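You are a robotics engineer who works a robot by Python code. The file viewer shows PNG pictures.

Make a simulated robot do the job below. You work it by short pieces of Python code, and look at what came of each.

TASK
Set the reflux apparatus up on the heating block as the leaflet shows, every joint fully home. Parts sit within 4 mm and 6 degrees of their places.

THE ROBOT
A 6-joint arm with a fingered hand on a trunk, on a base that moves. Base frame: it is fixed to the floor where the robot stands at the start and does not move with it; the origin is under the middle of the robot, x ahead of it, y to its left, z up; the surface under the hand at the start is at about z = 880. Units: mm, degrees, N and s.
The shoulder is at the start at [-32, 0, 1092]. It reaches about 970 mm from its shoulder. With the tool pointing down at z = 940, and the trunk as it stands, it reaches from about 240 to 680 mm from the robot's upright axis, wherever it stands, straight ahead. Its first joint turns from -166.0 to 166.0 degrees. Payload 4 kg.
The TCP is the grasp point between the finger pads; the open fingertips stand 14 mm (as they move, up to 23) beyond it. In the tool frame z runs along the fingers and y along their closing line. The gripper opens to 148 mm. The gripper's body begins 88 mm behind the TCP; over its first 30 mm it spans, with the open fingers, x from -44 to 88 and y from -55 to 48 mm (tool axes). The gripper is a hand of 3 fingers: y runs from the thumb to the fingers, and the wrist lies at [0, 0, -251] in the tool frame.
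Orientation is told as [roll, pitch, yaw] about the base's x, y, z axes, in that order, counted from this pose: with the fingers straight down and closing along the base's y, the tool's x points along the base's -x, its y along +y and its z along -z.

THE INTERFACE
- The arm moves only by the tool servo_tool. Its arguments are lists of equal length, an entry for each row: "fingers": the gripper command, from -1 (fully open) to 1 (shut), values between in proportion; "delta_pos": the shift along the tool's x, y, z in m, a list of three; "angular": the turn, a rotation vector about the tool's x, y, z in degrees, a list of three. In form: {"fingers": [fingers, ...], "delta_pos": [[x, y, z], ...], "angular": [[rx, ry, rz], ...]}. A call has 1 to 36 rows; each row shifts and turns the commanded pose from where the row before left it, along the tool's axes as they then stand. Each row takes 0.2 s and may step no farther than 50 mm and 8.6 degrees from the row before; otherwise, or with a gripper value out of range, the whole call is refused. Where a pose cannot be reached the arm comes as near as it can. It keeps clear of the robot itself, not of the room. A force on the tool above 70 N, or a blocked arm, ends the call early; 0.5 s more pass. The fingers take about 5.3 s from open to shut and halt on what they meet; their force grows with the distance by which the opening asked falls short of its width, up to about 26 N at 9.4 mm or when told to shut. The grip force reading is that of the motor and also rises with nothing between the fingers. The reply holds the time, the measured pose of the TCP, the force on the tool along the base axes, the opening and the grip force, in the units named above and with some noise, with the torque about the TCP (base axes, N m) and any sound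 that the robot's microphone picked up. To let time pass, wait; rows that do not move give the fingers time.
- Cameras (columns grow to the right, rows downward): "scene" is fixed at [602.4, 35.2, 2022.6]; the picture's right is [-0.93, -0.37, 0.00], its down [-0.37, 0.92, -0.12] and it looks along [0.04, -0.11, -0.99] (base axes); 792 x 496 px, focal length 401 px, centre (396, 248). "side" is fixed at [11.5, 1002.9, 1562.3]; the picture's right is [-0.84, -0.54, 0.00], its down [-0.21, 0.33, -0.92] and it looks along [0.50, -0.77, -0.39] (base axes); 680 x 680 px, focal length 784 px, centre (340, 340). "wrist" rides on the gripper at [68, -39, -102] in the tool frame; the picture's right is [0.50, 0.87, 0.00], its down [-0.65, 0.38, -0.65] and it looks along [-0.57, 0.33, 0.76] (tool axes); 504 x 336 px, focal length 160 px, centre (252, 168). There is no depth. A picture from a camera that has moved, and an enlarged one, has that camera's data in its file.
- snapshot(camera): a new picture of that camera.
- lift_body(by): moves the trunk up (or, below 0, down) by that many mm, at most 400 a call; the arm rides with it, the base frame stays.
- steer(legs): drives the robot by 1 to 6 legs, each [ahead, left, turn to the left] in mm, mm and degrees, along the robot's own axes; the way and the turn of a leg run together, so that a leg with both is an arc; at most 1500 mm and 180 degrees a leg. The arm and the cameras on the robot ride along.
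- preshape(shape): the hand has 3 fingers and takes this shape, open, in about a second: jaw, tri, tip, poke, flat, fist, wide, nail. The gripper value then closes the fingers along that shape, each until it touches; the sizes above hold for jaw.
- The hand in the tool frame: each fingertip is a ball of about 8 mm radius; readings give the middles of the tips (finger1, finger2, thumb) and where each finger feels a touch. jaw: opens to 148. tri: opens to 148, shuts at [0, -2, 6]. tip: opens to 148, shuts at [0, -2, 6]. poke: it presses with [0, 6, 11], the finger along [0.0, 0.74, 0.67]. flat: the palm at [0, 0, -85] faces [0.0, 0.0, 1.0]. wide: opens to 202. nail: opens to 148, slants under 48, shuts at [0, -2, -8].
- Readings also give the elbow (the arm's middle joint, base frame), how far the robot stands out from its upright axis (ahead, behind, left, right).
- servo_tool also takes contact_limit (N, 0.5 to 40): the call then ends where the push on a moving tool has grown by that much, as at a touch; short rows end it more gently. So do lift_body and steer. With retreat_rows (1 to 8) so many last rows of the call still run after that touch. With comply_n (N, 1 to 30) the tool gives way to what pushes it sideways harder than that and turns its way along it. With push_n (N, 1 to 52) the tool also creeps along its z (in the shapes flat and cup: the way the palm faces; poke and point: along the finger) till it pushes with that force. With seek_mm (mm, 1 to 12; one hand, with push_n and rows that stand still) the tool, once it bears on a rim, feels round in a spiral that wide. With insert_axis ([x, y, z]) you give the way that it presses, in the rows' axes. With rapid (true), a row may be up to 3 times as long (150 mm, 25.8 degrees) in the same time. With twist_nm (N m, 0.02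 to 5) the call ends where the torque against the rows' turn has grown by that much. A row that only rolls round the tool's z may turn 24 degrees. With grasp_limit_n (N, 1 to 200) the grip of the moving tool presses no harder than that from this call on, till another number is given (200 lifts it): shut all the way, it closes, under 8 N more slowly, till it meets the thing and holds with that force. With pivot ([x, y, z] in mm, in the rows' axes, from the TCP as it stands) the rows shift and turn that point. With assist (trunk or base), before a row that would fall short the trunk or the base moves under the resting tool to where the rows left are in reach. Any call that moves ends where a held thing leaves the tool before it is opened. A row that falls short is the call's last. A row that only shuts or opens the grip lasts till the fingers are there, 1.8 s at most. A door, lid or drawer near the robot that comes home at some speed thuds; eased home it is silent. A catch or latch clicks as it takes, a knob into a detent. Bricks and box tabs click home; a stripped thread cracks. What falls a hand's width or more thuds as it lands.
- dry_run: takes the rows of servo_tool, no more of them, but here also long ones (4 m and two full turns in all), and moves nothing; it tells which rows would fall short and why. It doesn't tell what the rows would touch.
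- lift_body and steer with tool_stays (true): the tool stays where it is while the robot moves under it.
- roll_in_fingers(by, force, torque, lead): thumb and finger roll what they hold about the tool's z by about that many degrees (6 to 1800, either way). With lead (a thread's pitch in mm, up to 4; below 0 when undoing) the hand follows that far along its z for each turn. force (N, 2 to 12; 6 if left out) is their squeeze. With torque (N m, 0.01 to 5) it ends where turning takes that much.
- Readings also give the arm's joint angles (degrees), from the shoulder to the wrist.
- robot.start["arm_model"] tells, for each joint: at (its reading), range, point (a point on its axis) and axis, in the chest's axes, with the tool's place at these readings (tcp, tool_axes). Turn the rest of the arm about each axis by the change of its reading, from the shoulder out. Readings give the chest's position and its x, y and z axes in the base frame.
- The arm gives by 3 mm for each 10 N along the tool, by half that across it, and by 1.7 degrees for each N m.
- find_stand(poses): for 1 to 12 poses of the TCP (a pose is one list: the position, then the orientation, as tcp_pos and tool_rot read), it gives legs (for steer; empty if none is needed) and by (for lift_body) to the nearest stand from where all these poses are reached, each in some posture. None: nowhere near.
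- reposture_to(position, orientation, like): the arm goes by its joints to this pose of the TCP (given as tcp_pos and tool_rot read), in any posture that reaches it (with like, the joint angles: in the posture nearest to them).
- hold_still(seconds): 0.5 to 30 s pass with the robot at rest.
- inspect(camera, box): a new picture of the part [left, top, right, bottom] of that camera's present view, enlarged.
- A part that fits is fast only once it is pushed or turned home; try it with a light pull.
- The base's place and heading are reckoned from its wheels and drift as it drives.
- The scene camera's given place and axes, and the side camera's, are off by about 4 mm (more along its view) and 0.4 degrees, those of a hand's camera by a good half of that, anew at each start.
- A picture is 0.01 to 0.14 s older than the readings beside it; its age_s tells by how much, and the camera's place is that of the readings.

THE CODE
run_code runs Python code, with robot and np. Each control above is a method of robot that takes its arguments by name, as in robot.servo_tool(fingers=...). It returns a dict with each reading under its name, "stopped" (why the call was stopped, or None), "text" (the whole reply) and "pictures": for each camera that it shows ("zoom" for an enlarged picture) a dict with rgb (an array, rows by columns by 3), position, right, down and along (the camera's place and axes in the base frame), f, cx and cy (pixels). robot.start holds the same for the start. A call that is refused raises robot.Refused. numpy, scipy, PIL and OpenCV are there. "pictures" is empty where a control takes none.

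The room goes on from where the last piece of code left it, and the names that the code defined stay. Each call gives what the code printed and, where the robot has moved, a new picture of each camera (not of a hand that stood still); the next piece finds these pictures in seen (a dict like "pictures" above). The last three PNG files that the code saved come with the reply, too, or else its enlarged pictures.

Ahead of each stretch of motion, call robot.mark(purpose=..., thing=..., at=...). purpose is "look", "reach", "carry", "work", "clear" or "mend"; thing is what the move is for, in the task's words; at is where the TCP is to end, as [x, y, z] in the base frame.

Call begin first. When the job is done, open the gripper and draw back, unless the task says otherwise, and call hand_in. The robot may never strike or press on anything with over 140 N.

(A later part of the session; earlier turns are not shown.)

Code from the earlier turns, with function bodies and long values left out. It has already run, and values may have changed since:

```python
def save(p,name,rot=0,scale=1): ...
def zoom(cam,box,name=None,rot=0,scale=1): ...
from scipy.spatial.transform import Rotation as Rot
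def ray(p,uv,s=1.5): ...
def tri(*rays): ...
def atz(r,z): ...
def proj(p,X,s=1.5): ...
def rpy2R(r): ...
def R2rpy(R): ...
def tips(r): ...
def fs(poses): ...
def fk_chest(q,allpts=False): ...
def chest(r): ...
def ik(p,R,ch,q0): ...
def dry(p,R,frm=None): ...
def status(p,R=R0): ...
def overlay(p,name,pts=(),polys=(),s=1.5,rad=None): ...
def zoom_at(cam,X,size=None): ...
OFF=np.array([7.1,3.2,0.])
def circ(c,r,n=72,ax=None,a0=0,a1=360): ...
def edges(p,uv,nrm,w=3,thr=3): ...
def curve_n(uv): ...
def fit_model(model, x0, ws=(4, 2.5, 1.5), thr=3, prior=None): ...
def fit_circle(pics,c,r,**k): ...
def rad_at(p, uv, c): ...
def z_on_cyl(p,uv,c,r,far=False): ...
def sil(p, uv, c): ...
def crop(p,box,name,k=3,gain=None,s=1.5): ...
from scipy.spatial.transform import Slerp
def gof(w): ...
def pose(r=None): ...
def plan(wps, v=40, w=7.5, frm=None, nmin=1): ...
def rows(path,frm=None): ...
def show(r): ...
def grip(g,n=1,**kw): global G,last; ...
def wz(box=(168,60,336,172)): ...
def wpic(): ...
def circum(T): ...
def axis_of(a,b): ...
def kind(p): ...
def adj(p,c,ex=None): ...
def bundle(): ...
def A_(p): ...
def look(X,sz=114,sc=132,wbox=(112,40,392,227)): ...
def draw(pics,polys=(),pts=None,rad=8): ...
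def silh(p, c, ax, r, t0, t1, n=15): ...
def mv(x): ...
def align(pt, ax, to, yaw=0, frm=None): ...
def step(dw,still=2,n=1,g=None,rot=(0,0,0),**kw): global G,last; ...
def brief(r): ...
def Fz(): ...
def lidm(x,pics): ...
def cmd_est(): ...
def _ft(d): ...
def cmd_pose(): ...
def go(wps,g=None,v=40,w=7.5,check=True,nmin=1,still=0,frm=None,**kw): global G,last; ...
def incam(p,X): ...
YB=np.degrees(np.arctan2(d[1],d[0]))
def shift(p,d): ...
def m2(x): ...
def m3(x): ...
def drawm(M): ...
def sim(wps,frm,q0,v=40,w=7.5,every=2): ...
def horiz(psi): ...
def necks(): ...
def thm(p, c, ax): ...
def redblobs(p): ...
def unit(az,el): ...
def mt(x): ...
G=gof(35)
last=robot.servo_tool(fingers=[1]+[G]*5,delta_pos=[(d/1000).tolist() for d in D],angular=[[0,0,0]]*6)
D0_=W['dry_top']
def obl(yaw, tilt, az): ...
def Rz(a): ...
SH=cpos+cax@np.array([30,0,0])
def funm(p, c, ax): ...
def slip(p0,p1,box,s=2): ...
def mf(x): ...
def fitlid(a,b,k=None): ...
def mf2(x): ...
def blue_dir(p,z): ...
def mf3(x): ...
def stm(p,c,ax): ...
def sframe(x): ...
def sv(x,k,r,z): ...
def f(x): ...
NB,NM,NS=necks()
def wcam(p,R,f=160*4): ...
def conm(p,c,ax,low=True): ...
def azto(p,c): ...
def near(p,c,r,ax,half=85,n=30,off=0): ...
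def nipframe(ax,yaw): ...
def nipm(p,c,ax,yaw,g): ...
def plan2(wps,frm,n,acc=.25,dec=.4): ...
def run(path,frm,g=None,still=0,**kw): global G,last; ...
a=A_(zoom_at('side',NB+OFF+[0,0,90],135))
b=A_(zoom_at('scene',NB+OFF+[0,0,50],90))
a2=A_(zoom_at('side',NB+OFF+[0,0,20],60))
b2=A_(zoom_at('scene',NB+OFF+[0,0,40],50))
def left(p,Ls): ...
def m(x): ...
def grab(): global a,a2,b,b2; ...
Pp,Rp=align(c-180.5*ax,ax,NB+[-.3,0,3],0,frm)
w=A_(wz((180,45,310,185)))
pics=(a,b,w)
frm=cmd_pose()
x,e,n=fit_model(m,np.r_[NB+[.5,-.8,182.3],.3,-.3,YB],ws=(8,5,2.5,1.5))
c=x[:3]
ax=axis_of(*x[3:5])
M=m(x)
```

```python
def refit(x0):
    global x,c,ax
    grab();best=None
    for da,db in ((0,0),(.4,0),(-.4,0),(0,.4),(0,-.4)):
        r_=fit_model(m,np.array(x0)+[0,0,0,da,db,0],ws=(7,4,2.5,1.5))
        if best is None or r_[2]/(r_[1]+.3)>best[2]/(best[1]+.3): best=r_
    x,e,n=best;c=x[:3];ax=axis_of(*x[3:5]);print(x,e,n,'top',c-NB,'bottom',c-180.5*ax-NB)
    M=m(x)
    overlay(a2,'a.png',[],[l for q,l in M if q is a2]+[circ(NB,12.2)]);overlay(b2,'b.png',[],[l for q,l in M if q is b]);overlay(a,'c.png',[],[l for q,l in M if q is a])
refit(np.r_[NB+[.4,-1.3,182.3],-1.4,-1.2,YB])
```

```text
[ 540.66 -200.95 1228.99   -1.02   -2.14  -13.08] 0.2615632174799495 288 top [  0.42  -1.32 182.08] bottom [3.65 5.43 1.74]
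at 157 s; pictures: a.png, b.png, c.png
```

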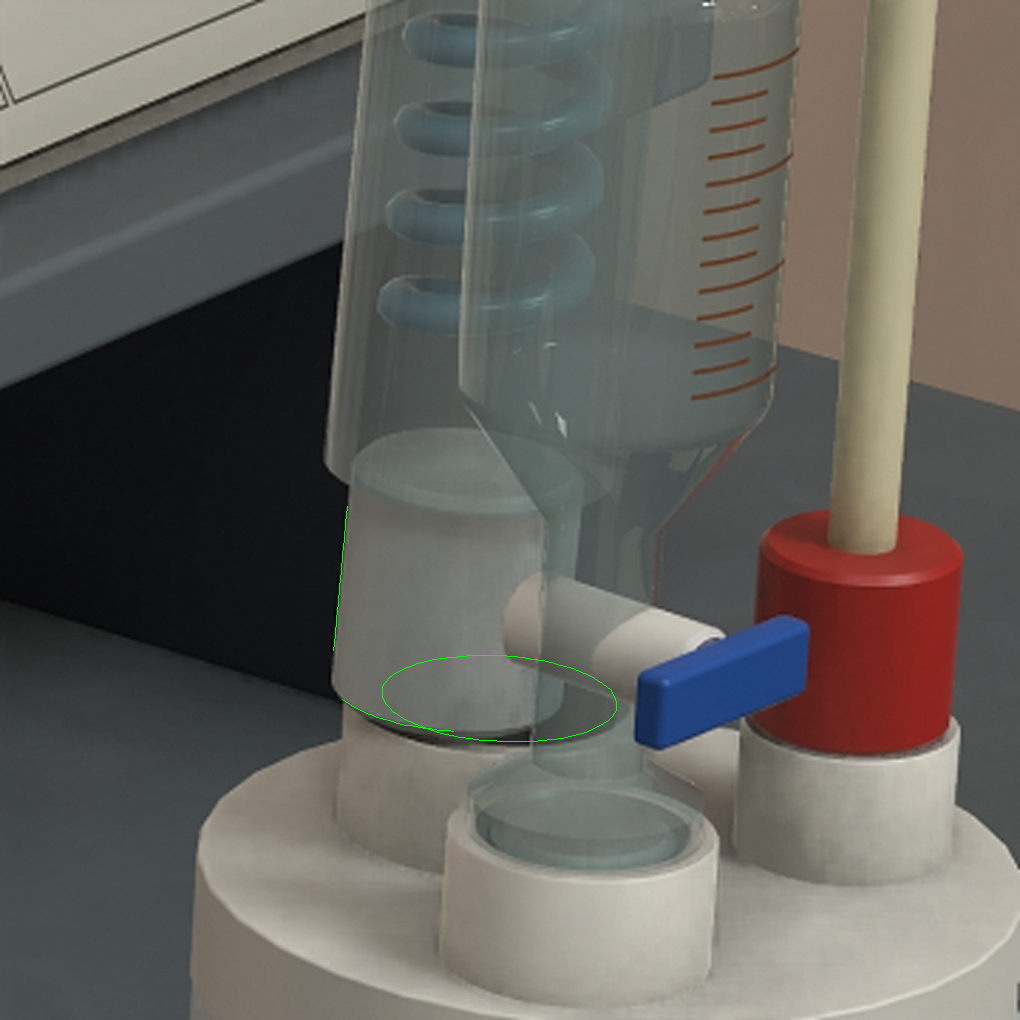

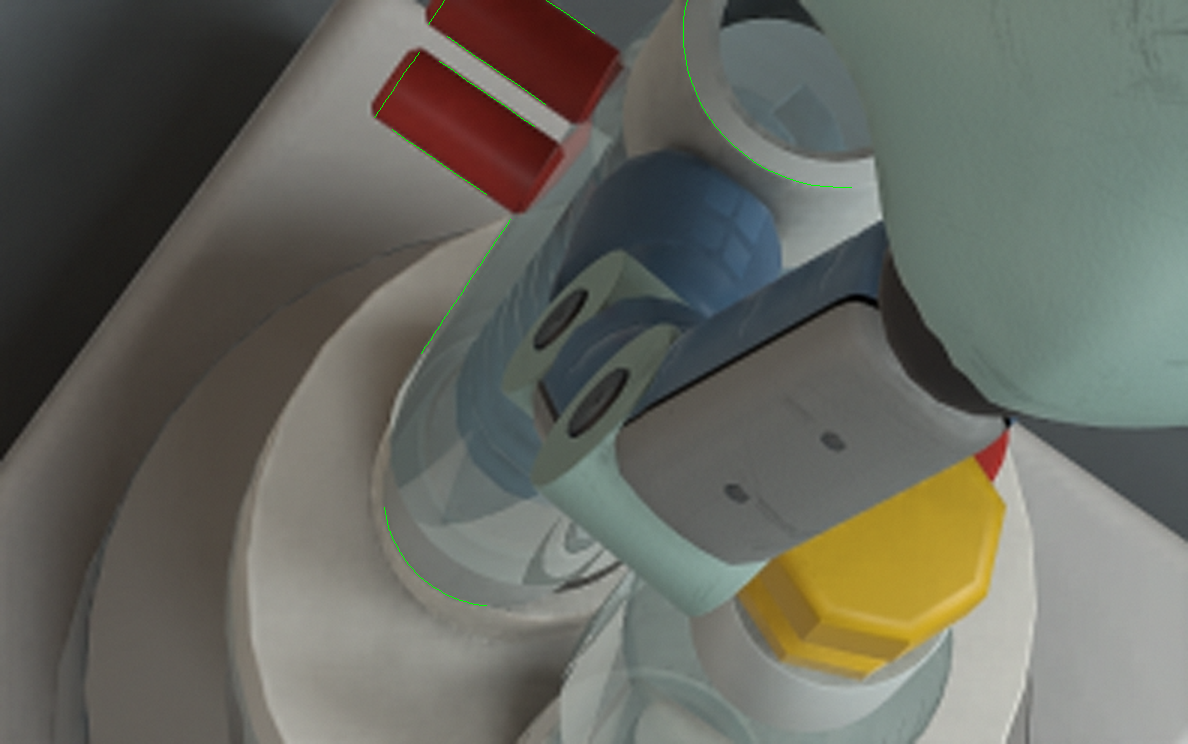

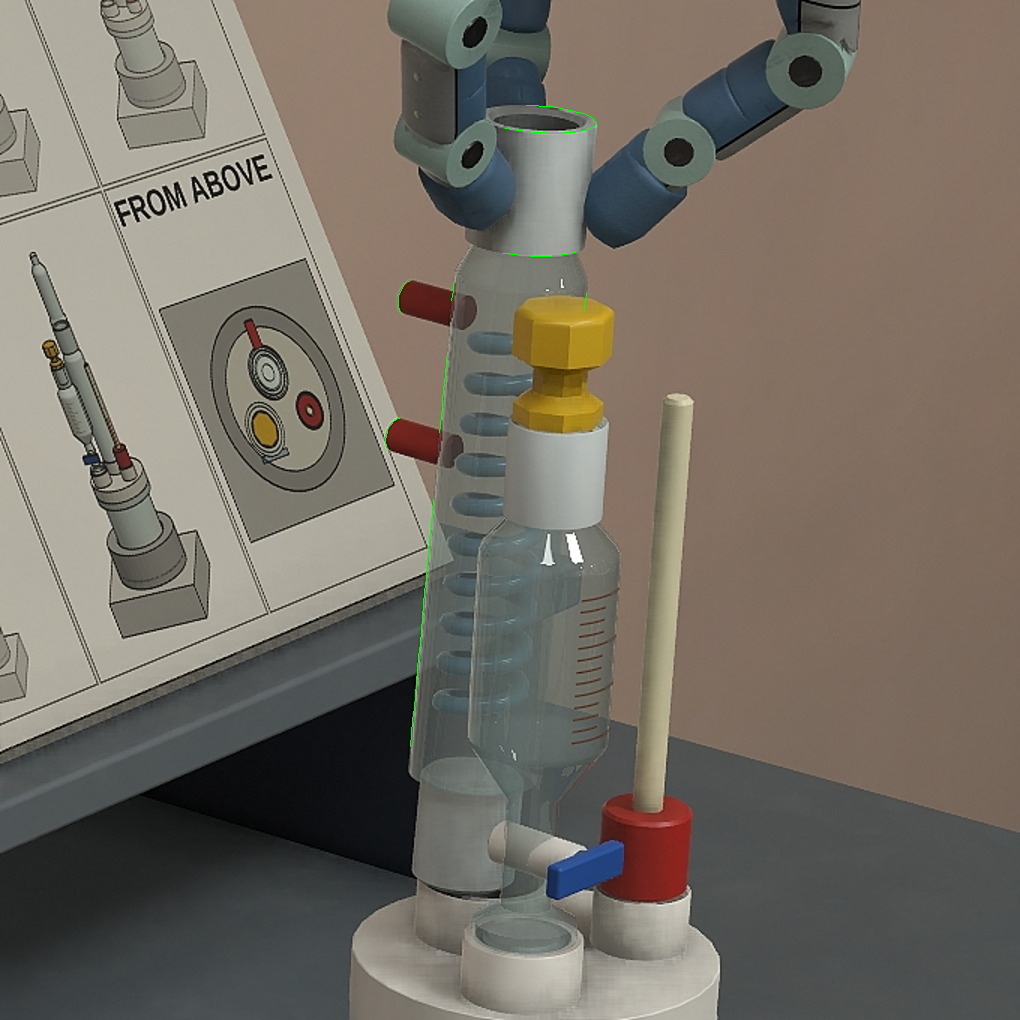

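```python
frm=cmd_pose()
Pp,Rp=align(c-180.5*ax,ax,NB+[0,0,2.3],YB-x[5],frm)
go([(Pp,Rp)],v=3,w=.9,frm=frm,still=2,contact_limit=4)
refit(np.r_[NB+[0,0,182.8],-.2,-.3,YB])
```

```text
time_s: 158.1 | tcp_pos: [539.2, -202.8, 1223.5] | tool_rot: [12.4, -6.9, -76.5] | ft_force: [0.3, 1.2, -1.9] | mean force: [0.0, -0.24, -1.06] | wrist_torque: [-0.01, -0.02, -0.02] | grip_width: 24.3 | finger_force: 10.0 | fingertips: [[17.7, 10.4, 4.9], [-14.5, 9.0, 6.5], [0.7, -19.5, 5.5]] | touch: [[14.6, 7.5, 5.1], [-10.0, 8.0, 4.6], [1.3, -12.8, 6.8]] | joint angles: [56.2, 22.5, 0.0, 76.1, 13.4, 68.9, -74.0] | joints allow a turn about the tool's z of: [240.0, -90.0]
[ 541.53 -199.53 1230.03    0.63   -0.03  -14.68] 0.2597026180159566 260 top [  1.3    0.1  183.12] bottom [-0.69  0.2   2.63]
at 158 s; pictures: scene, wrist, side, a.png, b.png, c.png
```

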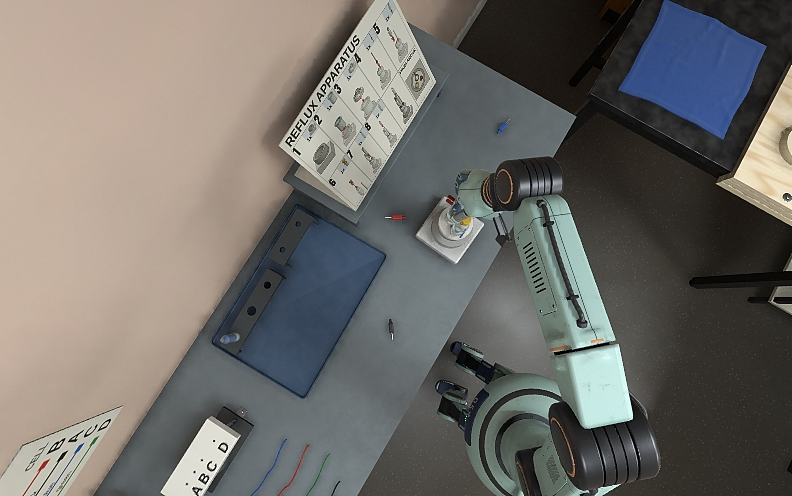

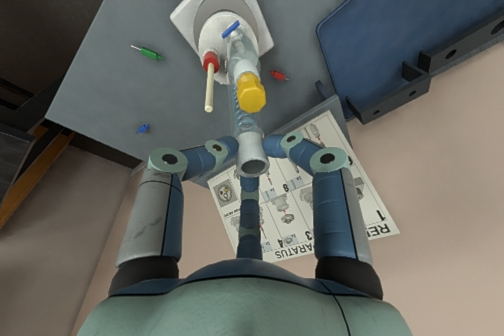

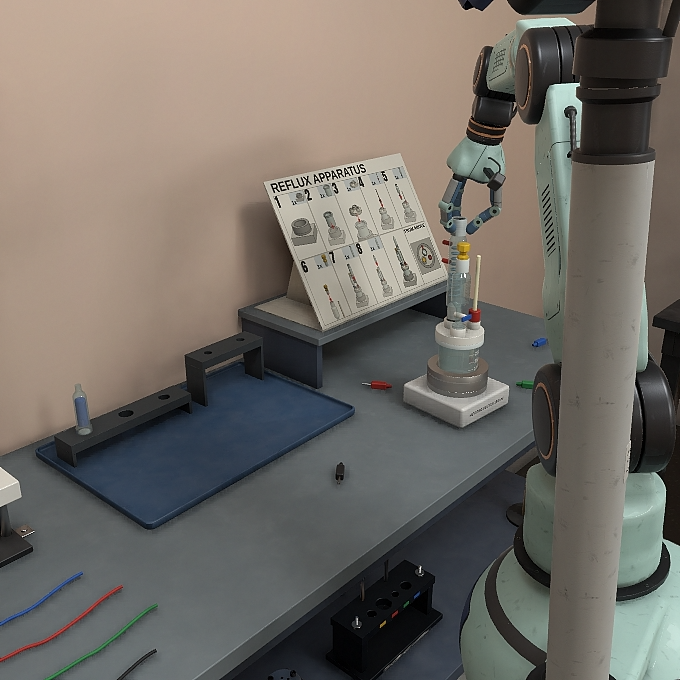

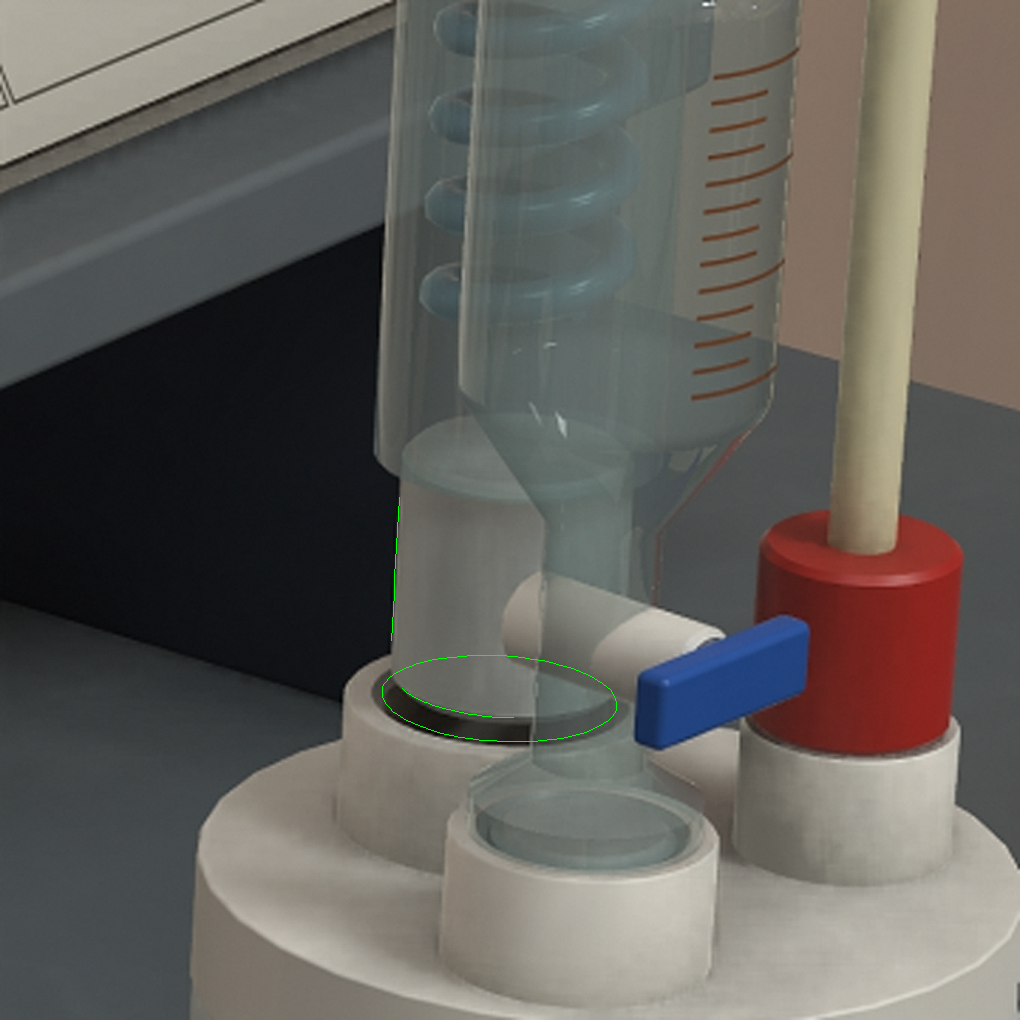

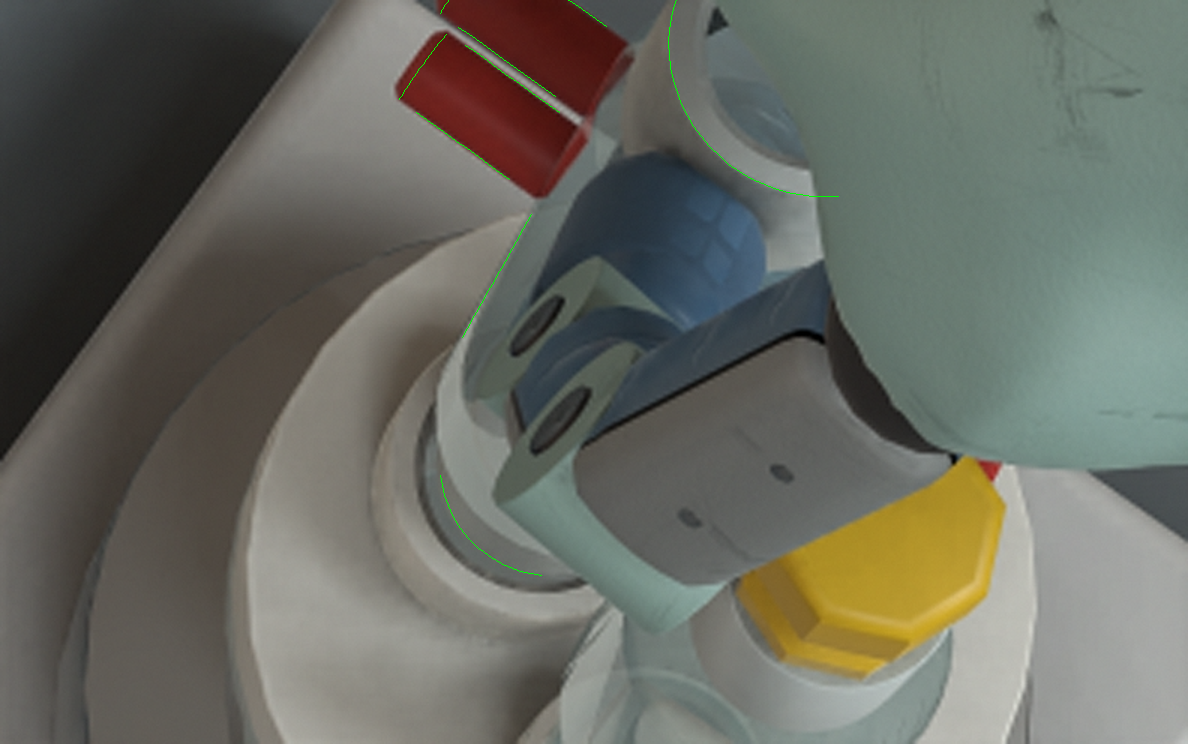

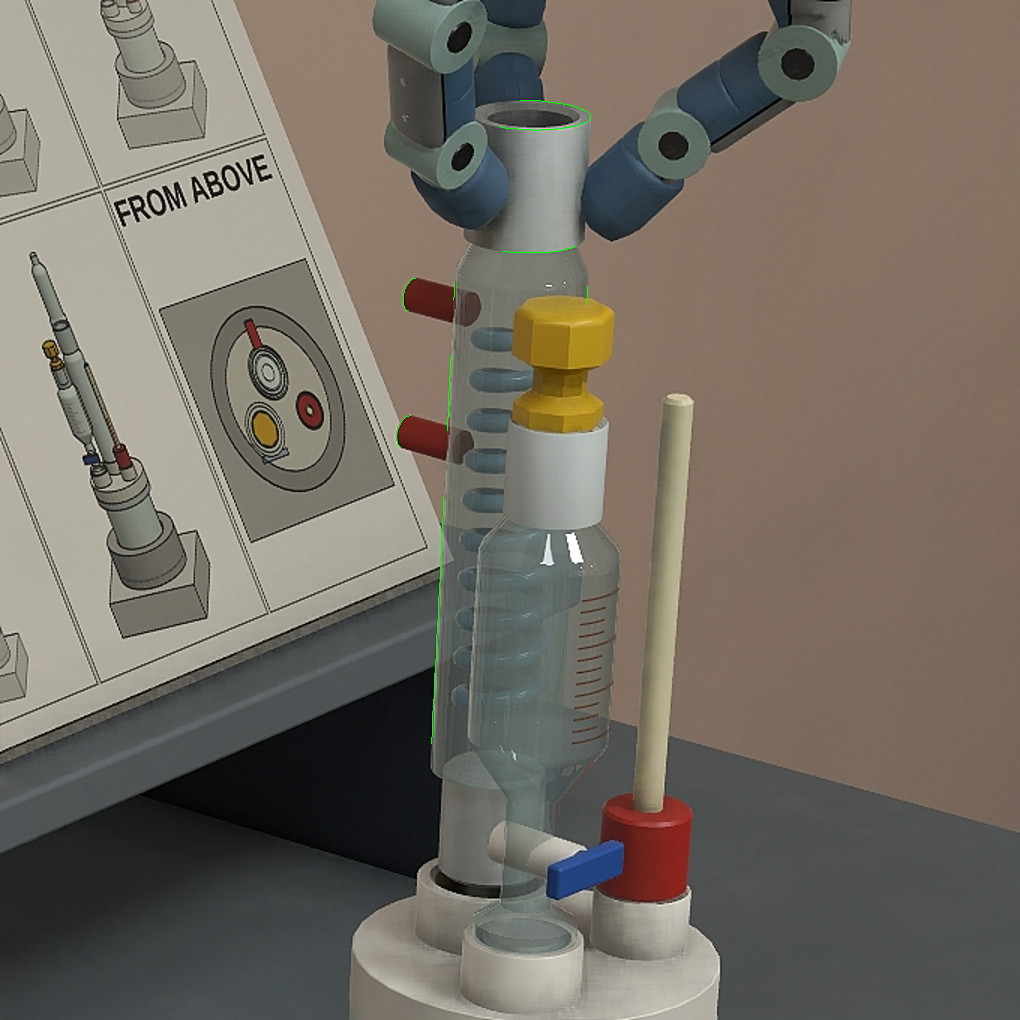

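```python
def steps(dws,still=2,**kw):
    global last
    RR=cmd_pose()[1];d=[(RR.T@np.array(v,float)/1000).tolist() for v in dws]+[[0,0,0]]*still
    last=robot.servo_tool(fingers=[G]*len(d),delta_pos=d,angular=[[0,0,0]]*len(d),**kw);show(last);return last
steps([[.7,-.1,-.8],[0,0,-1.5],[0,0,-2],[0,0,-2.5],[-.3,0,-3],[-.5,0,-3.5],[-.5,0,-3.5],[-.4,0,-3.5],[0,0,-3.5],[0,0,-3],[0,0,-2],[0,0,-1.5]],contact_limit=5)
grab();w=A_(wz((180,45,310,185)));pics=(a,b,w)
draw(pics,[circ(NB,14.9),circ(NB+[0,0,155.5],13.35)],pts=[])
```

```text
time_s: 161.3 | tcp_pos: [536.9, -202.8, 1193.3] | tool_rot: [12.5, -6.9, -76.5] | ft_force: [0.5, -0.7, 1.4] | wrist_torque: [0.04, 0.02, 0.0] | grip_width: 23.3 | finger_force: 10.0 | fingertips: [[17.7, 10.4, 4.9], [-14.5, 9.0, 6.5], [0.7, -18.3, 6.8]] | touch: [[14.7, 7.9, 4.9], [-10.1, 8.0, 4.4], [2.1, -13.1, 7.2]] | joint angles: [56.2, 22.9, 0.0, 80.1, 13.9, 64.6, -75.1] | joints allow a turn about the tool's z of: [240.0, -90.0] | stopped in row 13: the force on the tool changed by as much as was asked; the commanded pose now lies on the row's line, as far along as the tool got
at 161 s; pictures: scene, wrist, side, a.png, b.png, c.png
```

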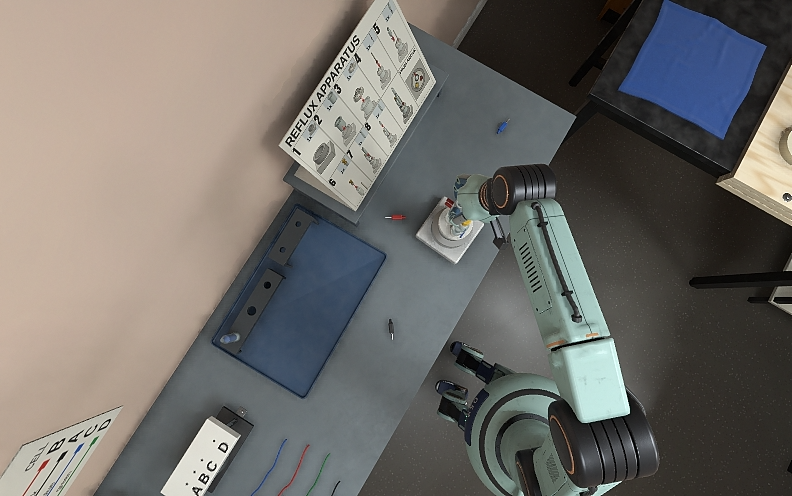

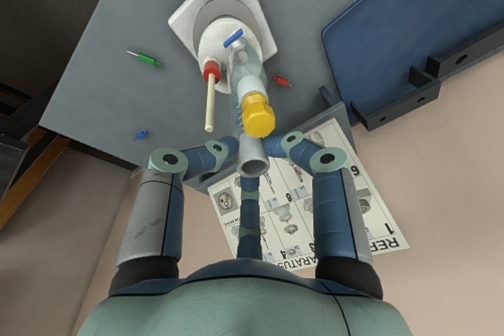

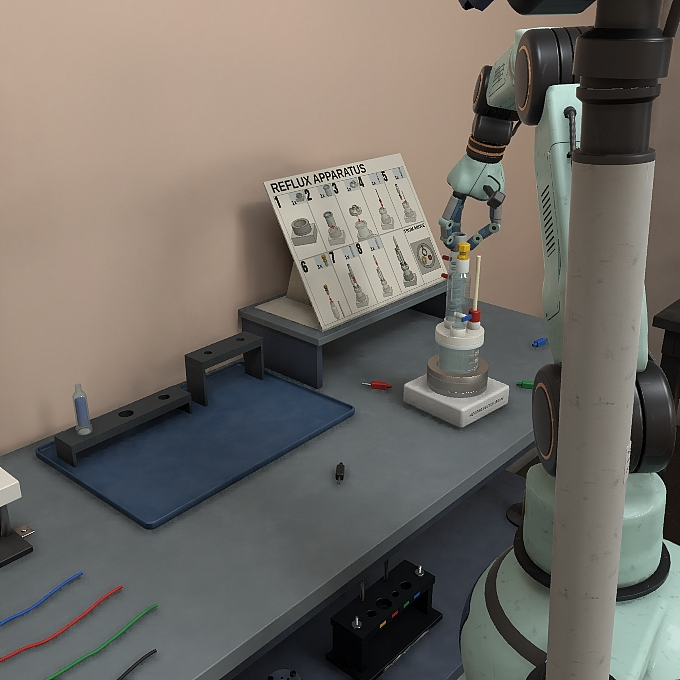

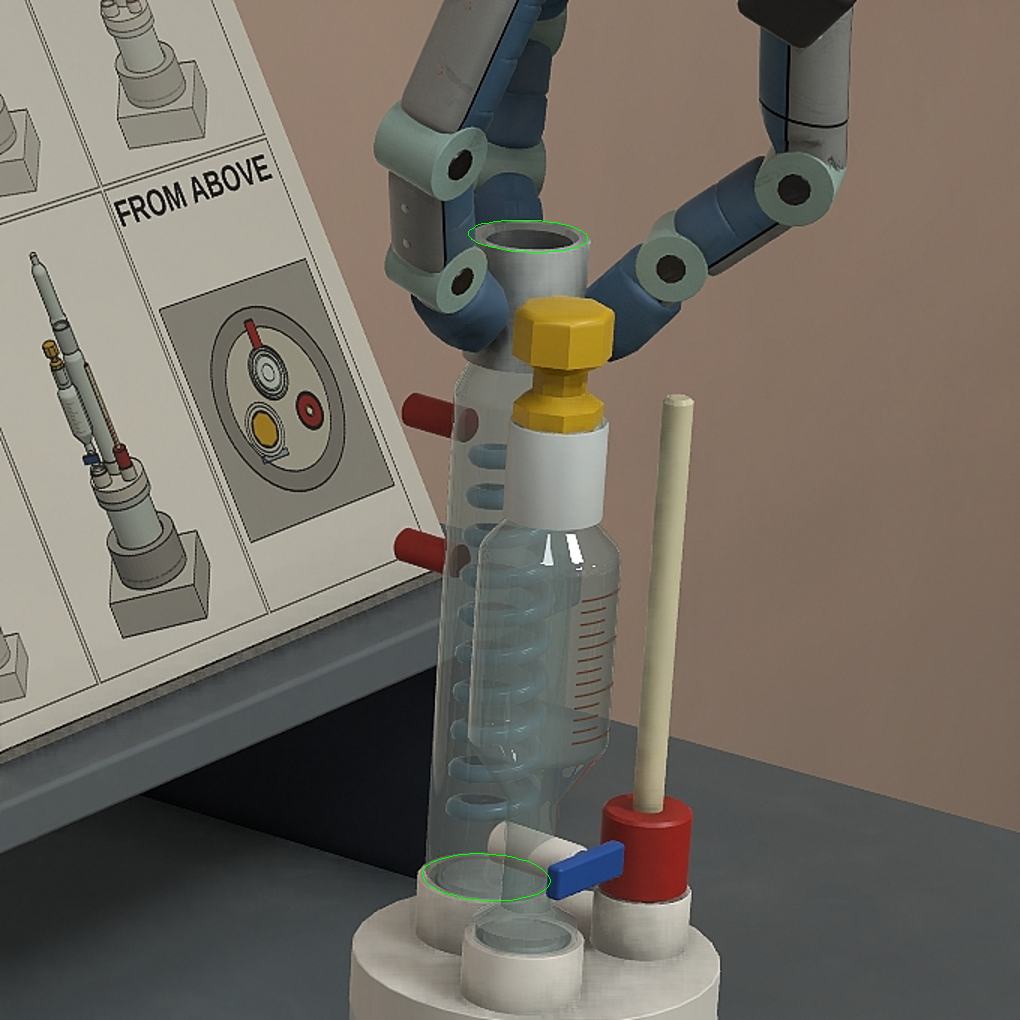

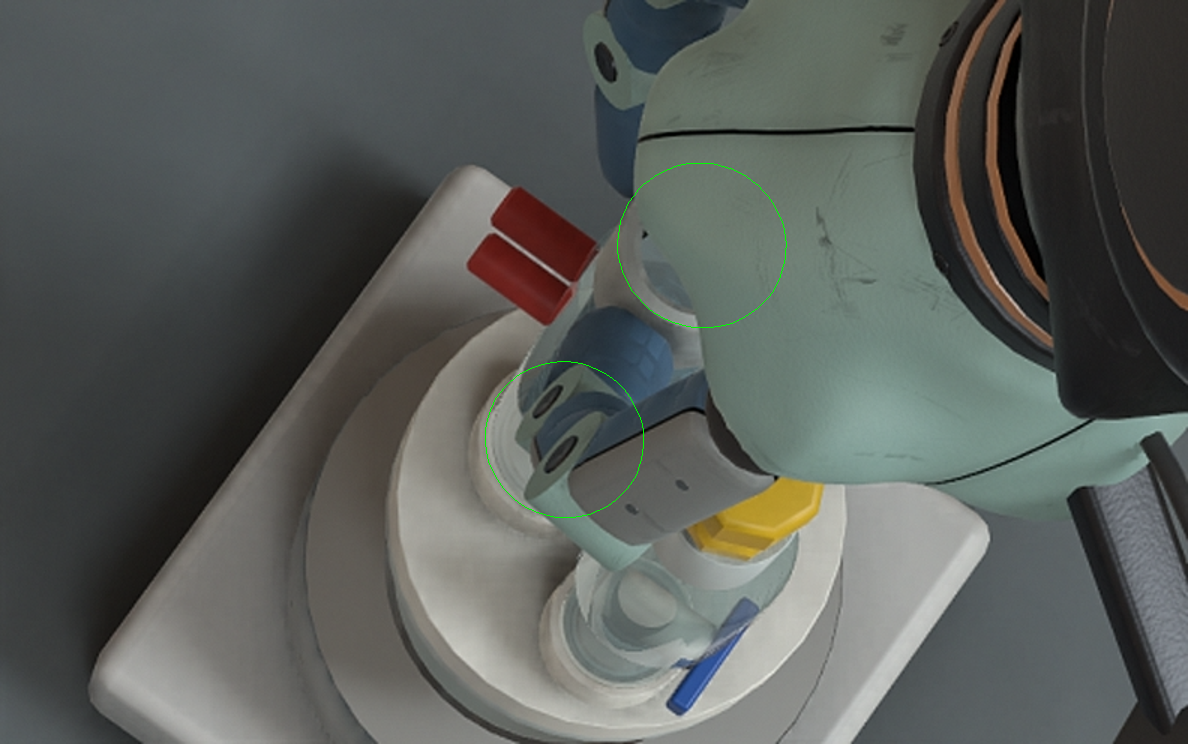

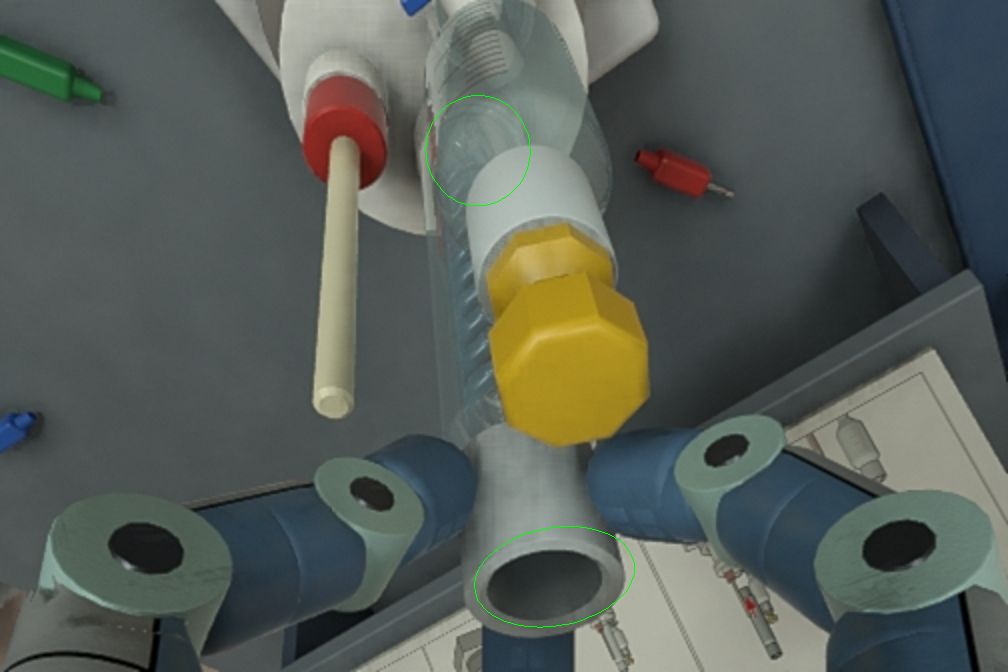

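```python
p,R=cmd_pose()
robot.mark(purpose='clear',thing='condenser',at=(p+[0,0,44]).round().tolist())
grip(gof(40),1)
go([(p+[0,0,44],R)],v=14,frm=(p,R))
CT=NB+[0,0,155.5]
grab();w=A_(wz((180,45,310,185)))
overlay(a,'a.png',[],[circ(NB,14.9),circ(CT,13.35)])
d1=A_(zoom_at('side',D0_+OFF+[0,0,-45],90));d2=A_(zoom_at('scene',D0_+OFF+[0,0,-45],70))
P_=[circ(D0_,4.8),circ(D0_-[0,0,20],10.7),circ(D0_-[0,0,83.4],13)]
overlay(d1,'b.png',[],P_);overlay(d2,'c.png',[],P_)
```

```text
time_s: 162.2 | tcp_pos: [536.9, -202.8, 1192.8] | tool_rot: [12.4, -6.9, -76.5] | ft_force: [0.5, -0.2, 0.7] | mean force: [0.03, 0.17, 0.75] | wrist_torque: [0.01, 0.01, 0.01] | grip_width: 40.2 | finger_force: 0.0 | fingertips: [[24.9, 13.0, 5.5], [-24.4, 13.7, 7.5], [0.1, -28.2, 6.1]] | joint angles: [56.2, 22.9, 0.0, 80.1, 13.8, 64.5, -75.1] | joints allow a turn about the tool's z of: [240.0, -90.0]
time_s: 163.5 | tcp_pos: [536.1, -203.1, 1239.1] | tool_rot: [12.4, -7.0, -76.5] | ft_force: [0.1, 0.6, -0.8] | wrist_torque: [0.01, -0.02, 0.0] | grip_width: 40.1 | finger_force: 0.3 | fingertips: [[24.7, 14.2, 6.3], [-25.5, 13.9, 6.3], [0.1, -28.2, 6.1]] | joint angles: [56.4, 22.1, 0.0, 74.0, 13.2, 71.3, -73.6] | joints allow a turn about the tool's z of: [240.0, -90.0]
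at 164 s; pictures: scene, wrist, side, a.png, b.png, c.png
```

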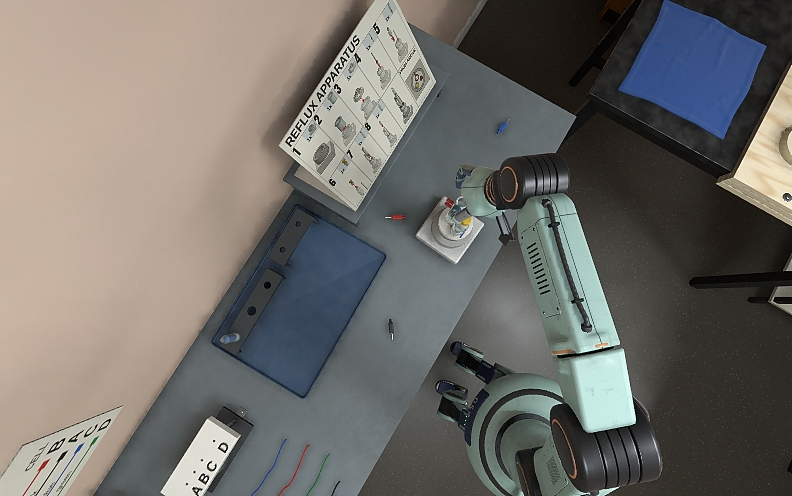

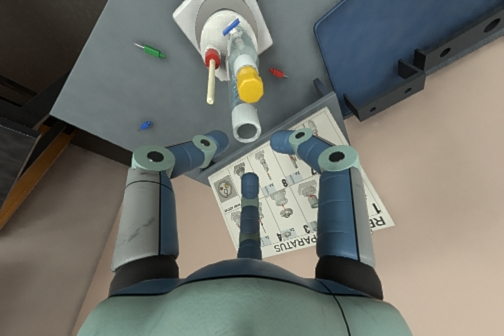

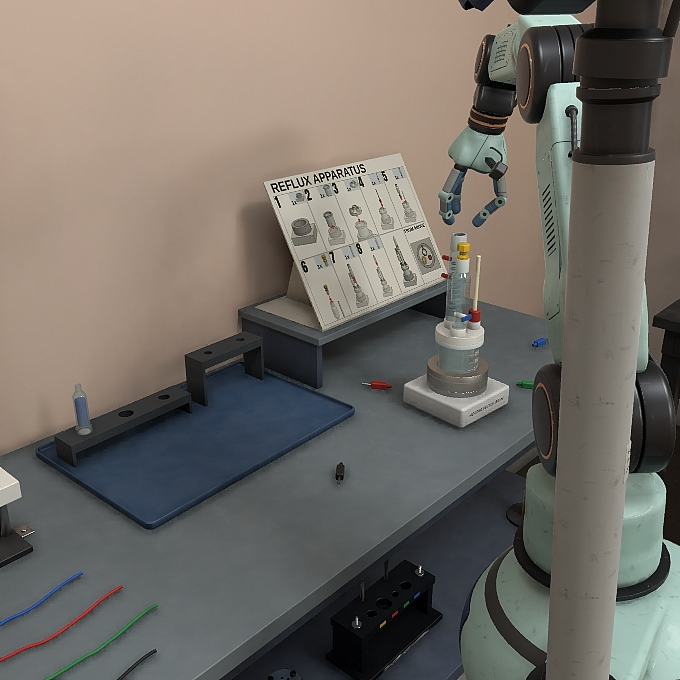

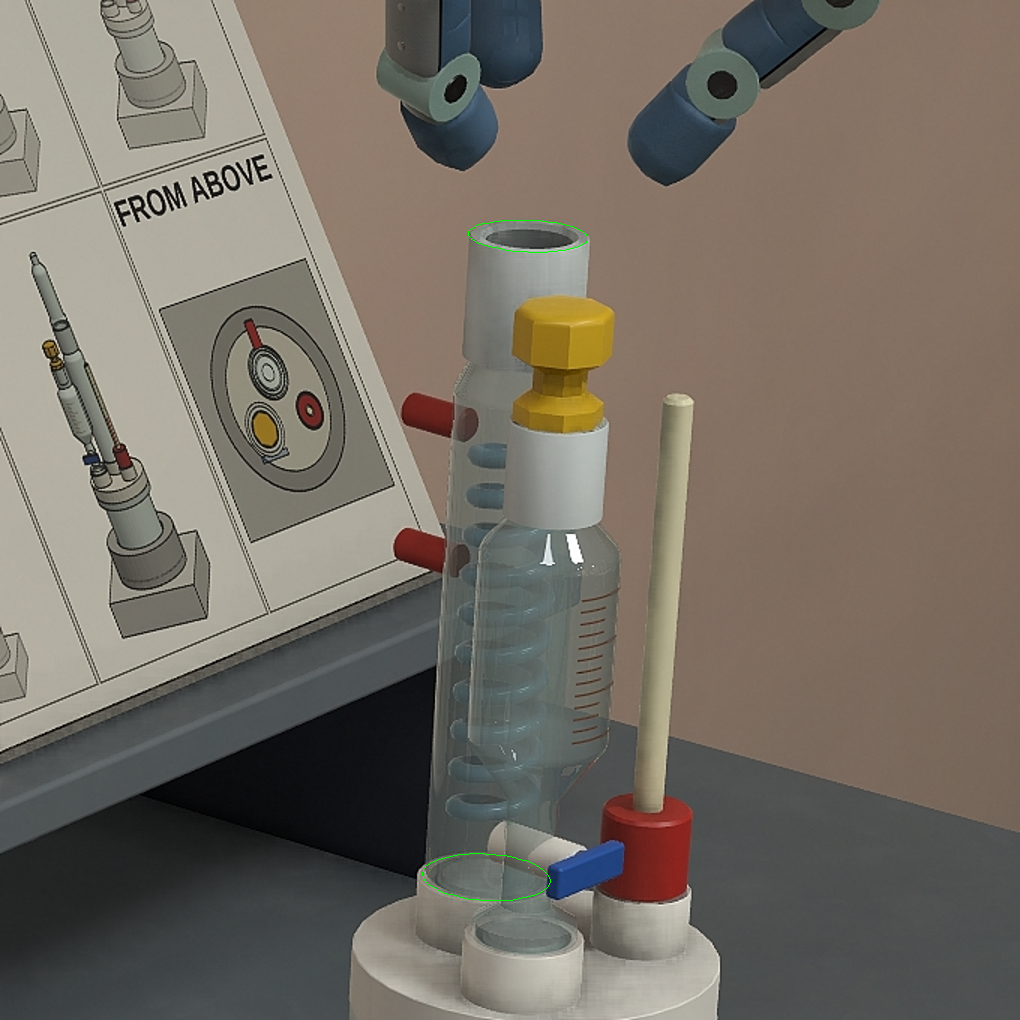

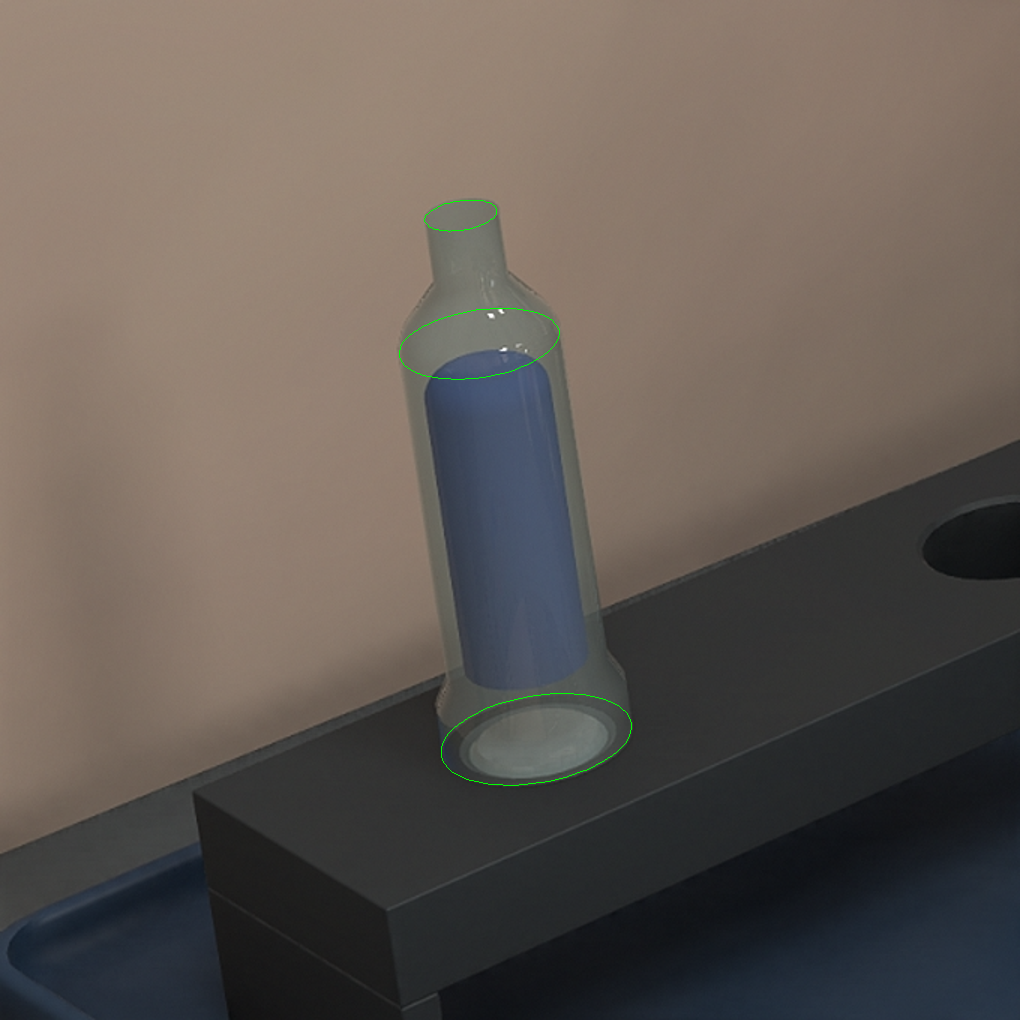

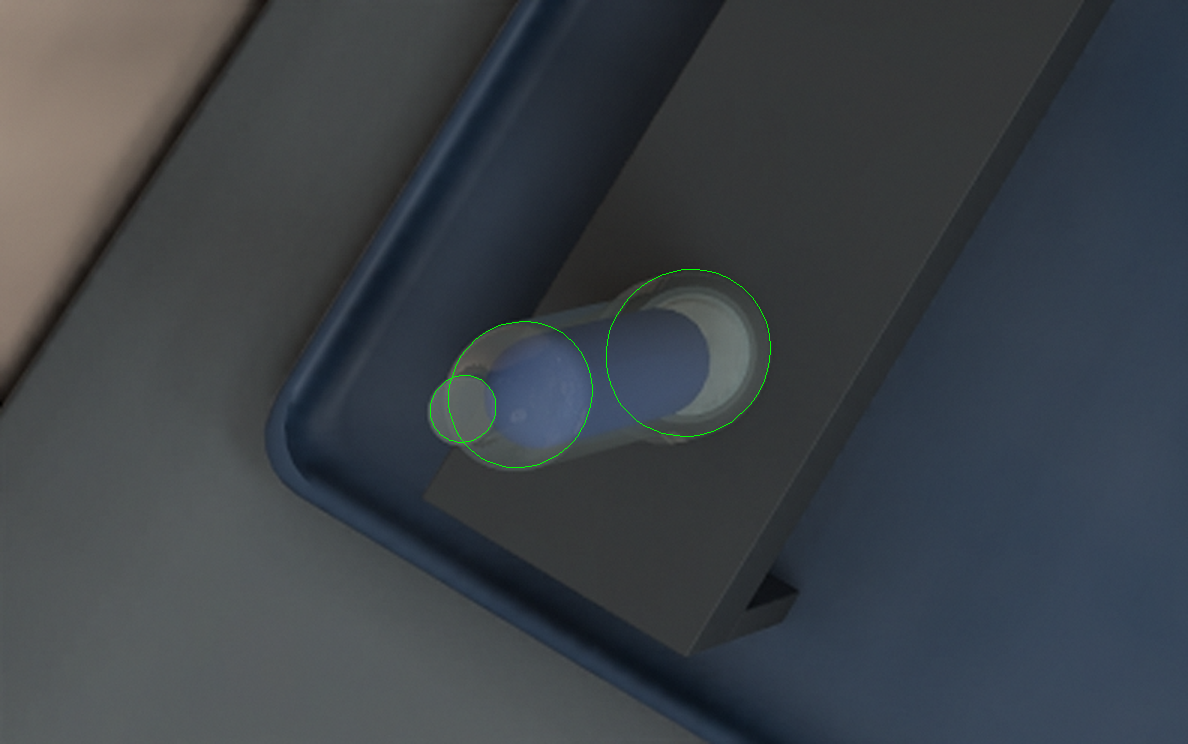

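```python
Rd=obl(-27,17.3,3);Pd=D0_+[0,-1.2,-31]-6*Rd[:,2]
frm=cmd_pose();S_=Slerp([0,1],Rot.from_matrix([frm[1],Rd]))
wps=[(frm[0]+[70,65,4],S_(.15).as_matrix()),(np.array([770,80,1180.]),S_(.65).as_matrix()),(Pd+[-28,-28,88],Rd),(Pd+[0,0,42],Rd)]
q=sim(wps,frm,last['joint angles'],every=2)
print([round(np.linalg.norm(p_-251*R_[:,2]-SH)) for p_,R_ in plan(wps,frm=frm)])
robot.mark(purpose='reach',thing='drying tube',at=Pd.round().tolist())
go(wps,g=gof(40),frm=frm)
pics=look(D0_+[0,0,-15],sz=114,sc=132);draw(pics,P_,rad=6)
print(cmd_pose()[0],Pd)
```

```text
0 [ 550. -192. 1240.] [ 55.  22.  74.  13.  71. -73.] err 0.0 dq 1.6 wrist [ 490. -176. 1483.]
2 [ 604. -142. 1243.] [ 47.  21.  75.  12.  70. -71.] err 0.0 dq 4.2 wrist [ 541. -128. 1485.]
4 [ 654.  -82. 1236.] [ 39.  20.  77.  10.  67. -70.] err 0.0 dq 4.2 wrist [ 588.  -70. 1478.]
6 [ 700.  -18. 1218.] [ 30.  20.  79.   9.  63. -68.] err 0.0 dq 4.2 wrist [ 632.   -9. 1459.]
8 [ 744.   46. 1194.] [ 22.  23.  79.   7.  59. -67.] err 0.0 dq 4.0 wrist [ 674.   52. 1434.]
10 [ 791.  106. 1170.] [ 15.  27.  75.   5.  57. -65.] err 0.0 dq 3.6 wrist [ 719.  110. 1410.]
12 [ 839.  167. 1142.] [  8.  34.  68.   3.  57. -63.] err 0.0 dq 4.1 wrist [ 766.  168. 1382.]
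14 [ 886.  223. 1108.] [  2.  43.  57.   2.  59. -62.] err 0.0 dq 5.9 wrist [ 812.  222. 1348.]
16 [ 929.  271. 1066.] [ -2.  55.  42.   0.  62. -62.] err 0.0 dq 8.2 wrist [ 854.  267. 1305.]
18 [ 951.  293. 1026.] [ -3.  64.  29.  -0.  65. -60.] err 0.0 dq 5.0 wrist [ 877.  289. 1266.]
[620, 619, 618, 615, 612, 608, 605, 603, 604, 609, 617, 627, 640, 654, 669, 684, 699, 711, 716]
time_s: 167.8 | tcp_pos: [949.2, 294.7, 1024.3] | tool_rot: [8.7, -14.9, -28.1] | ft_force: [-0.1, 0.2, -0.3] | wrist_torque: [-0.01, -0.02, -0.04] | grip_width: 40.1 | finger_force: 0.0 | fingertips: [[24.7, 14.2, 6.3], [-25.5, 13.9, 6.3], [0.1, -28.2, 6.1]] | joint angles: [-3.5, 64.1, 0.0, 30.1, -0.4, 64.7, -59.7] | joints allow a turn about the tool's z of: [230.0, -110.0]
[ 951.3   293.48 1026.12] [951.47 293.11 984.27]
at 168 s; pictures: scene, wrist, side, a.png, b.png, c.png
```

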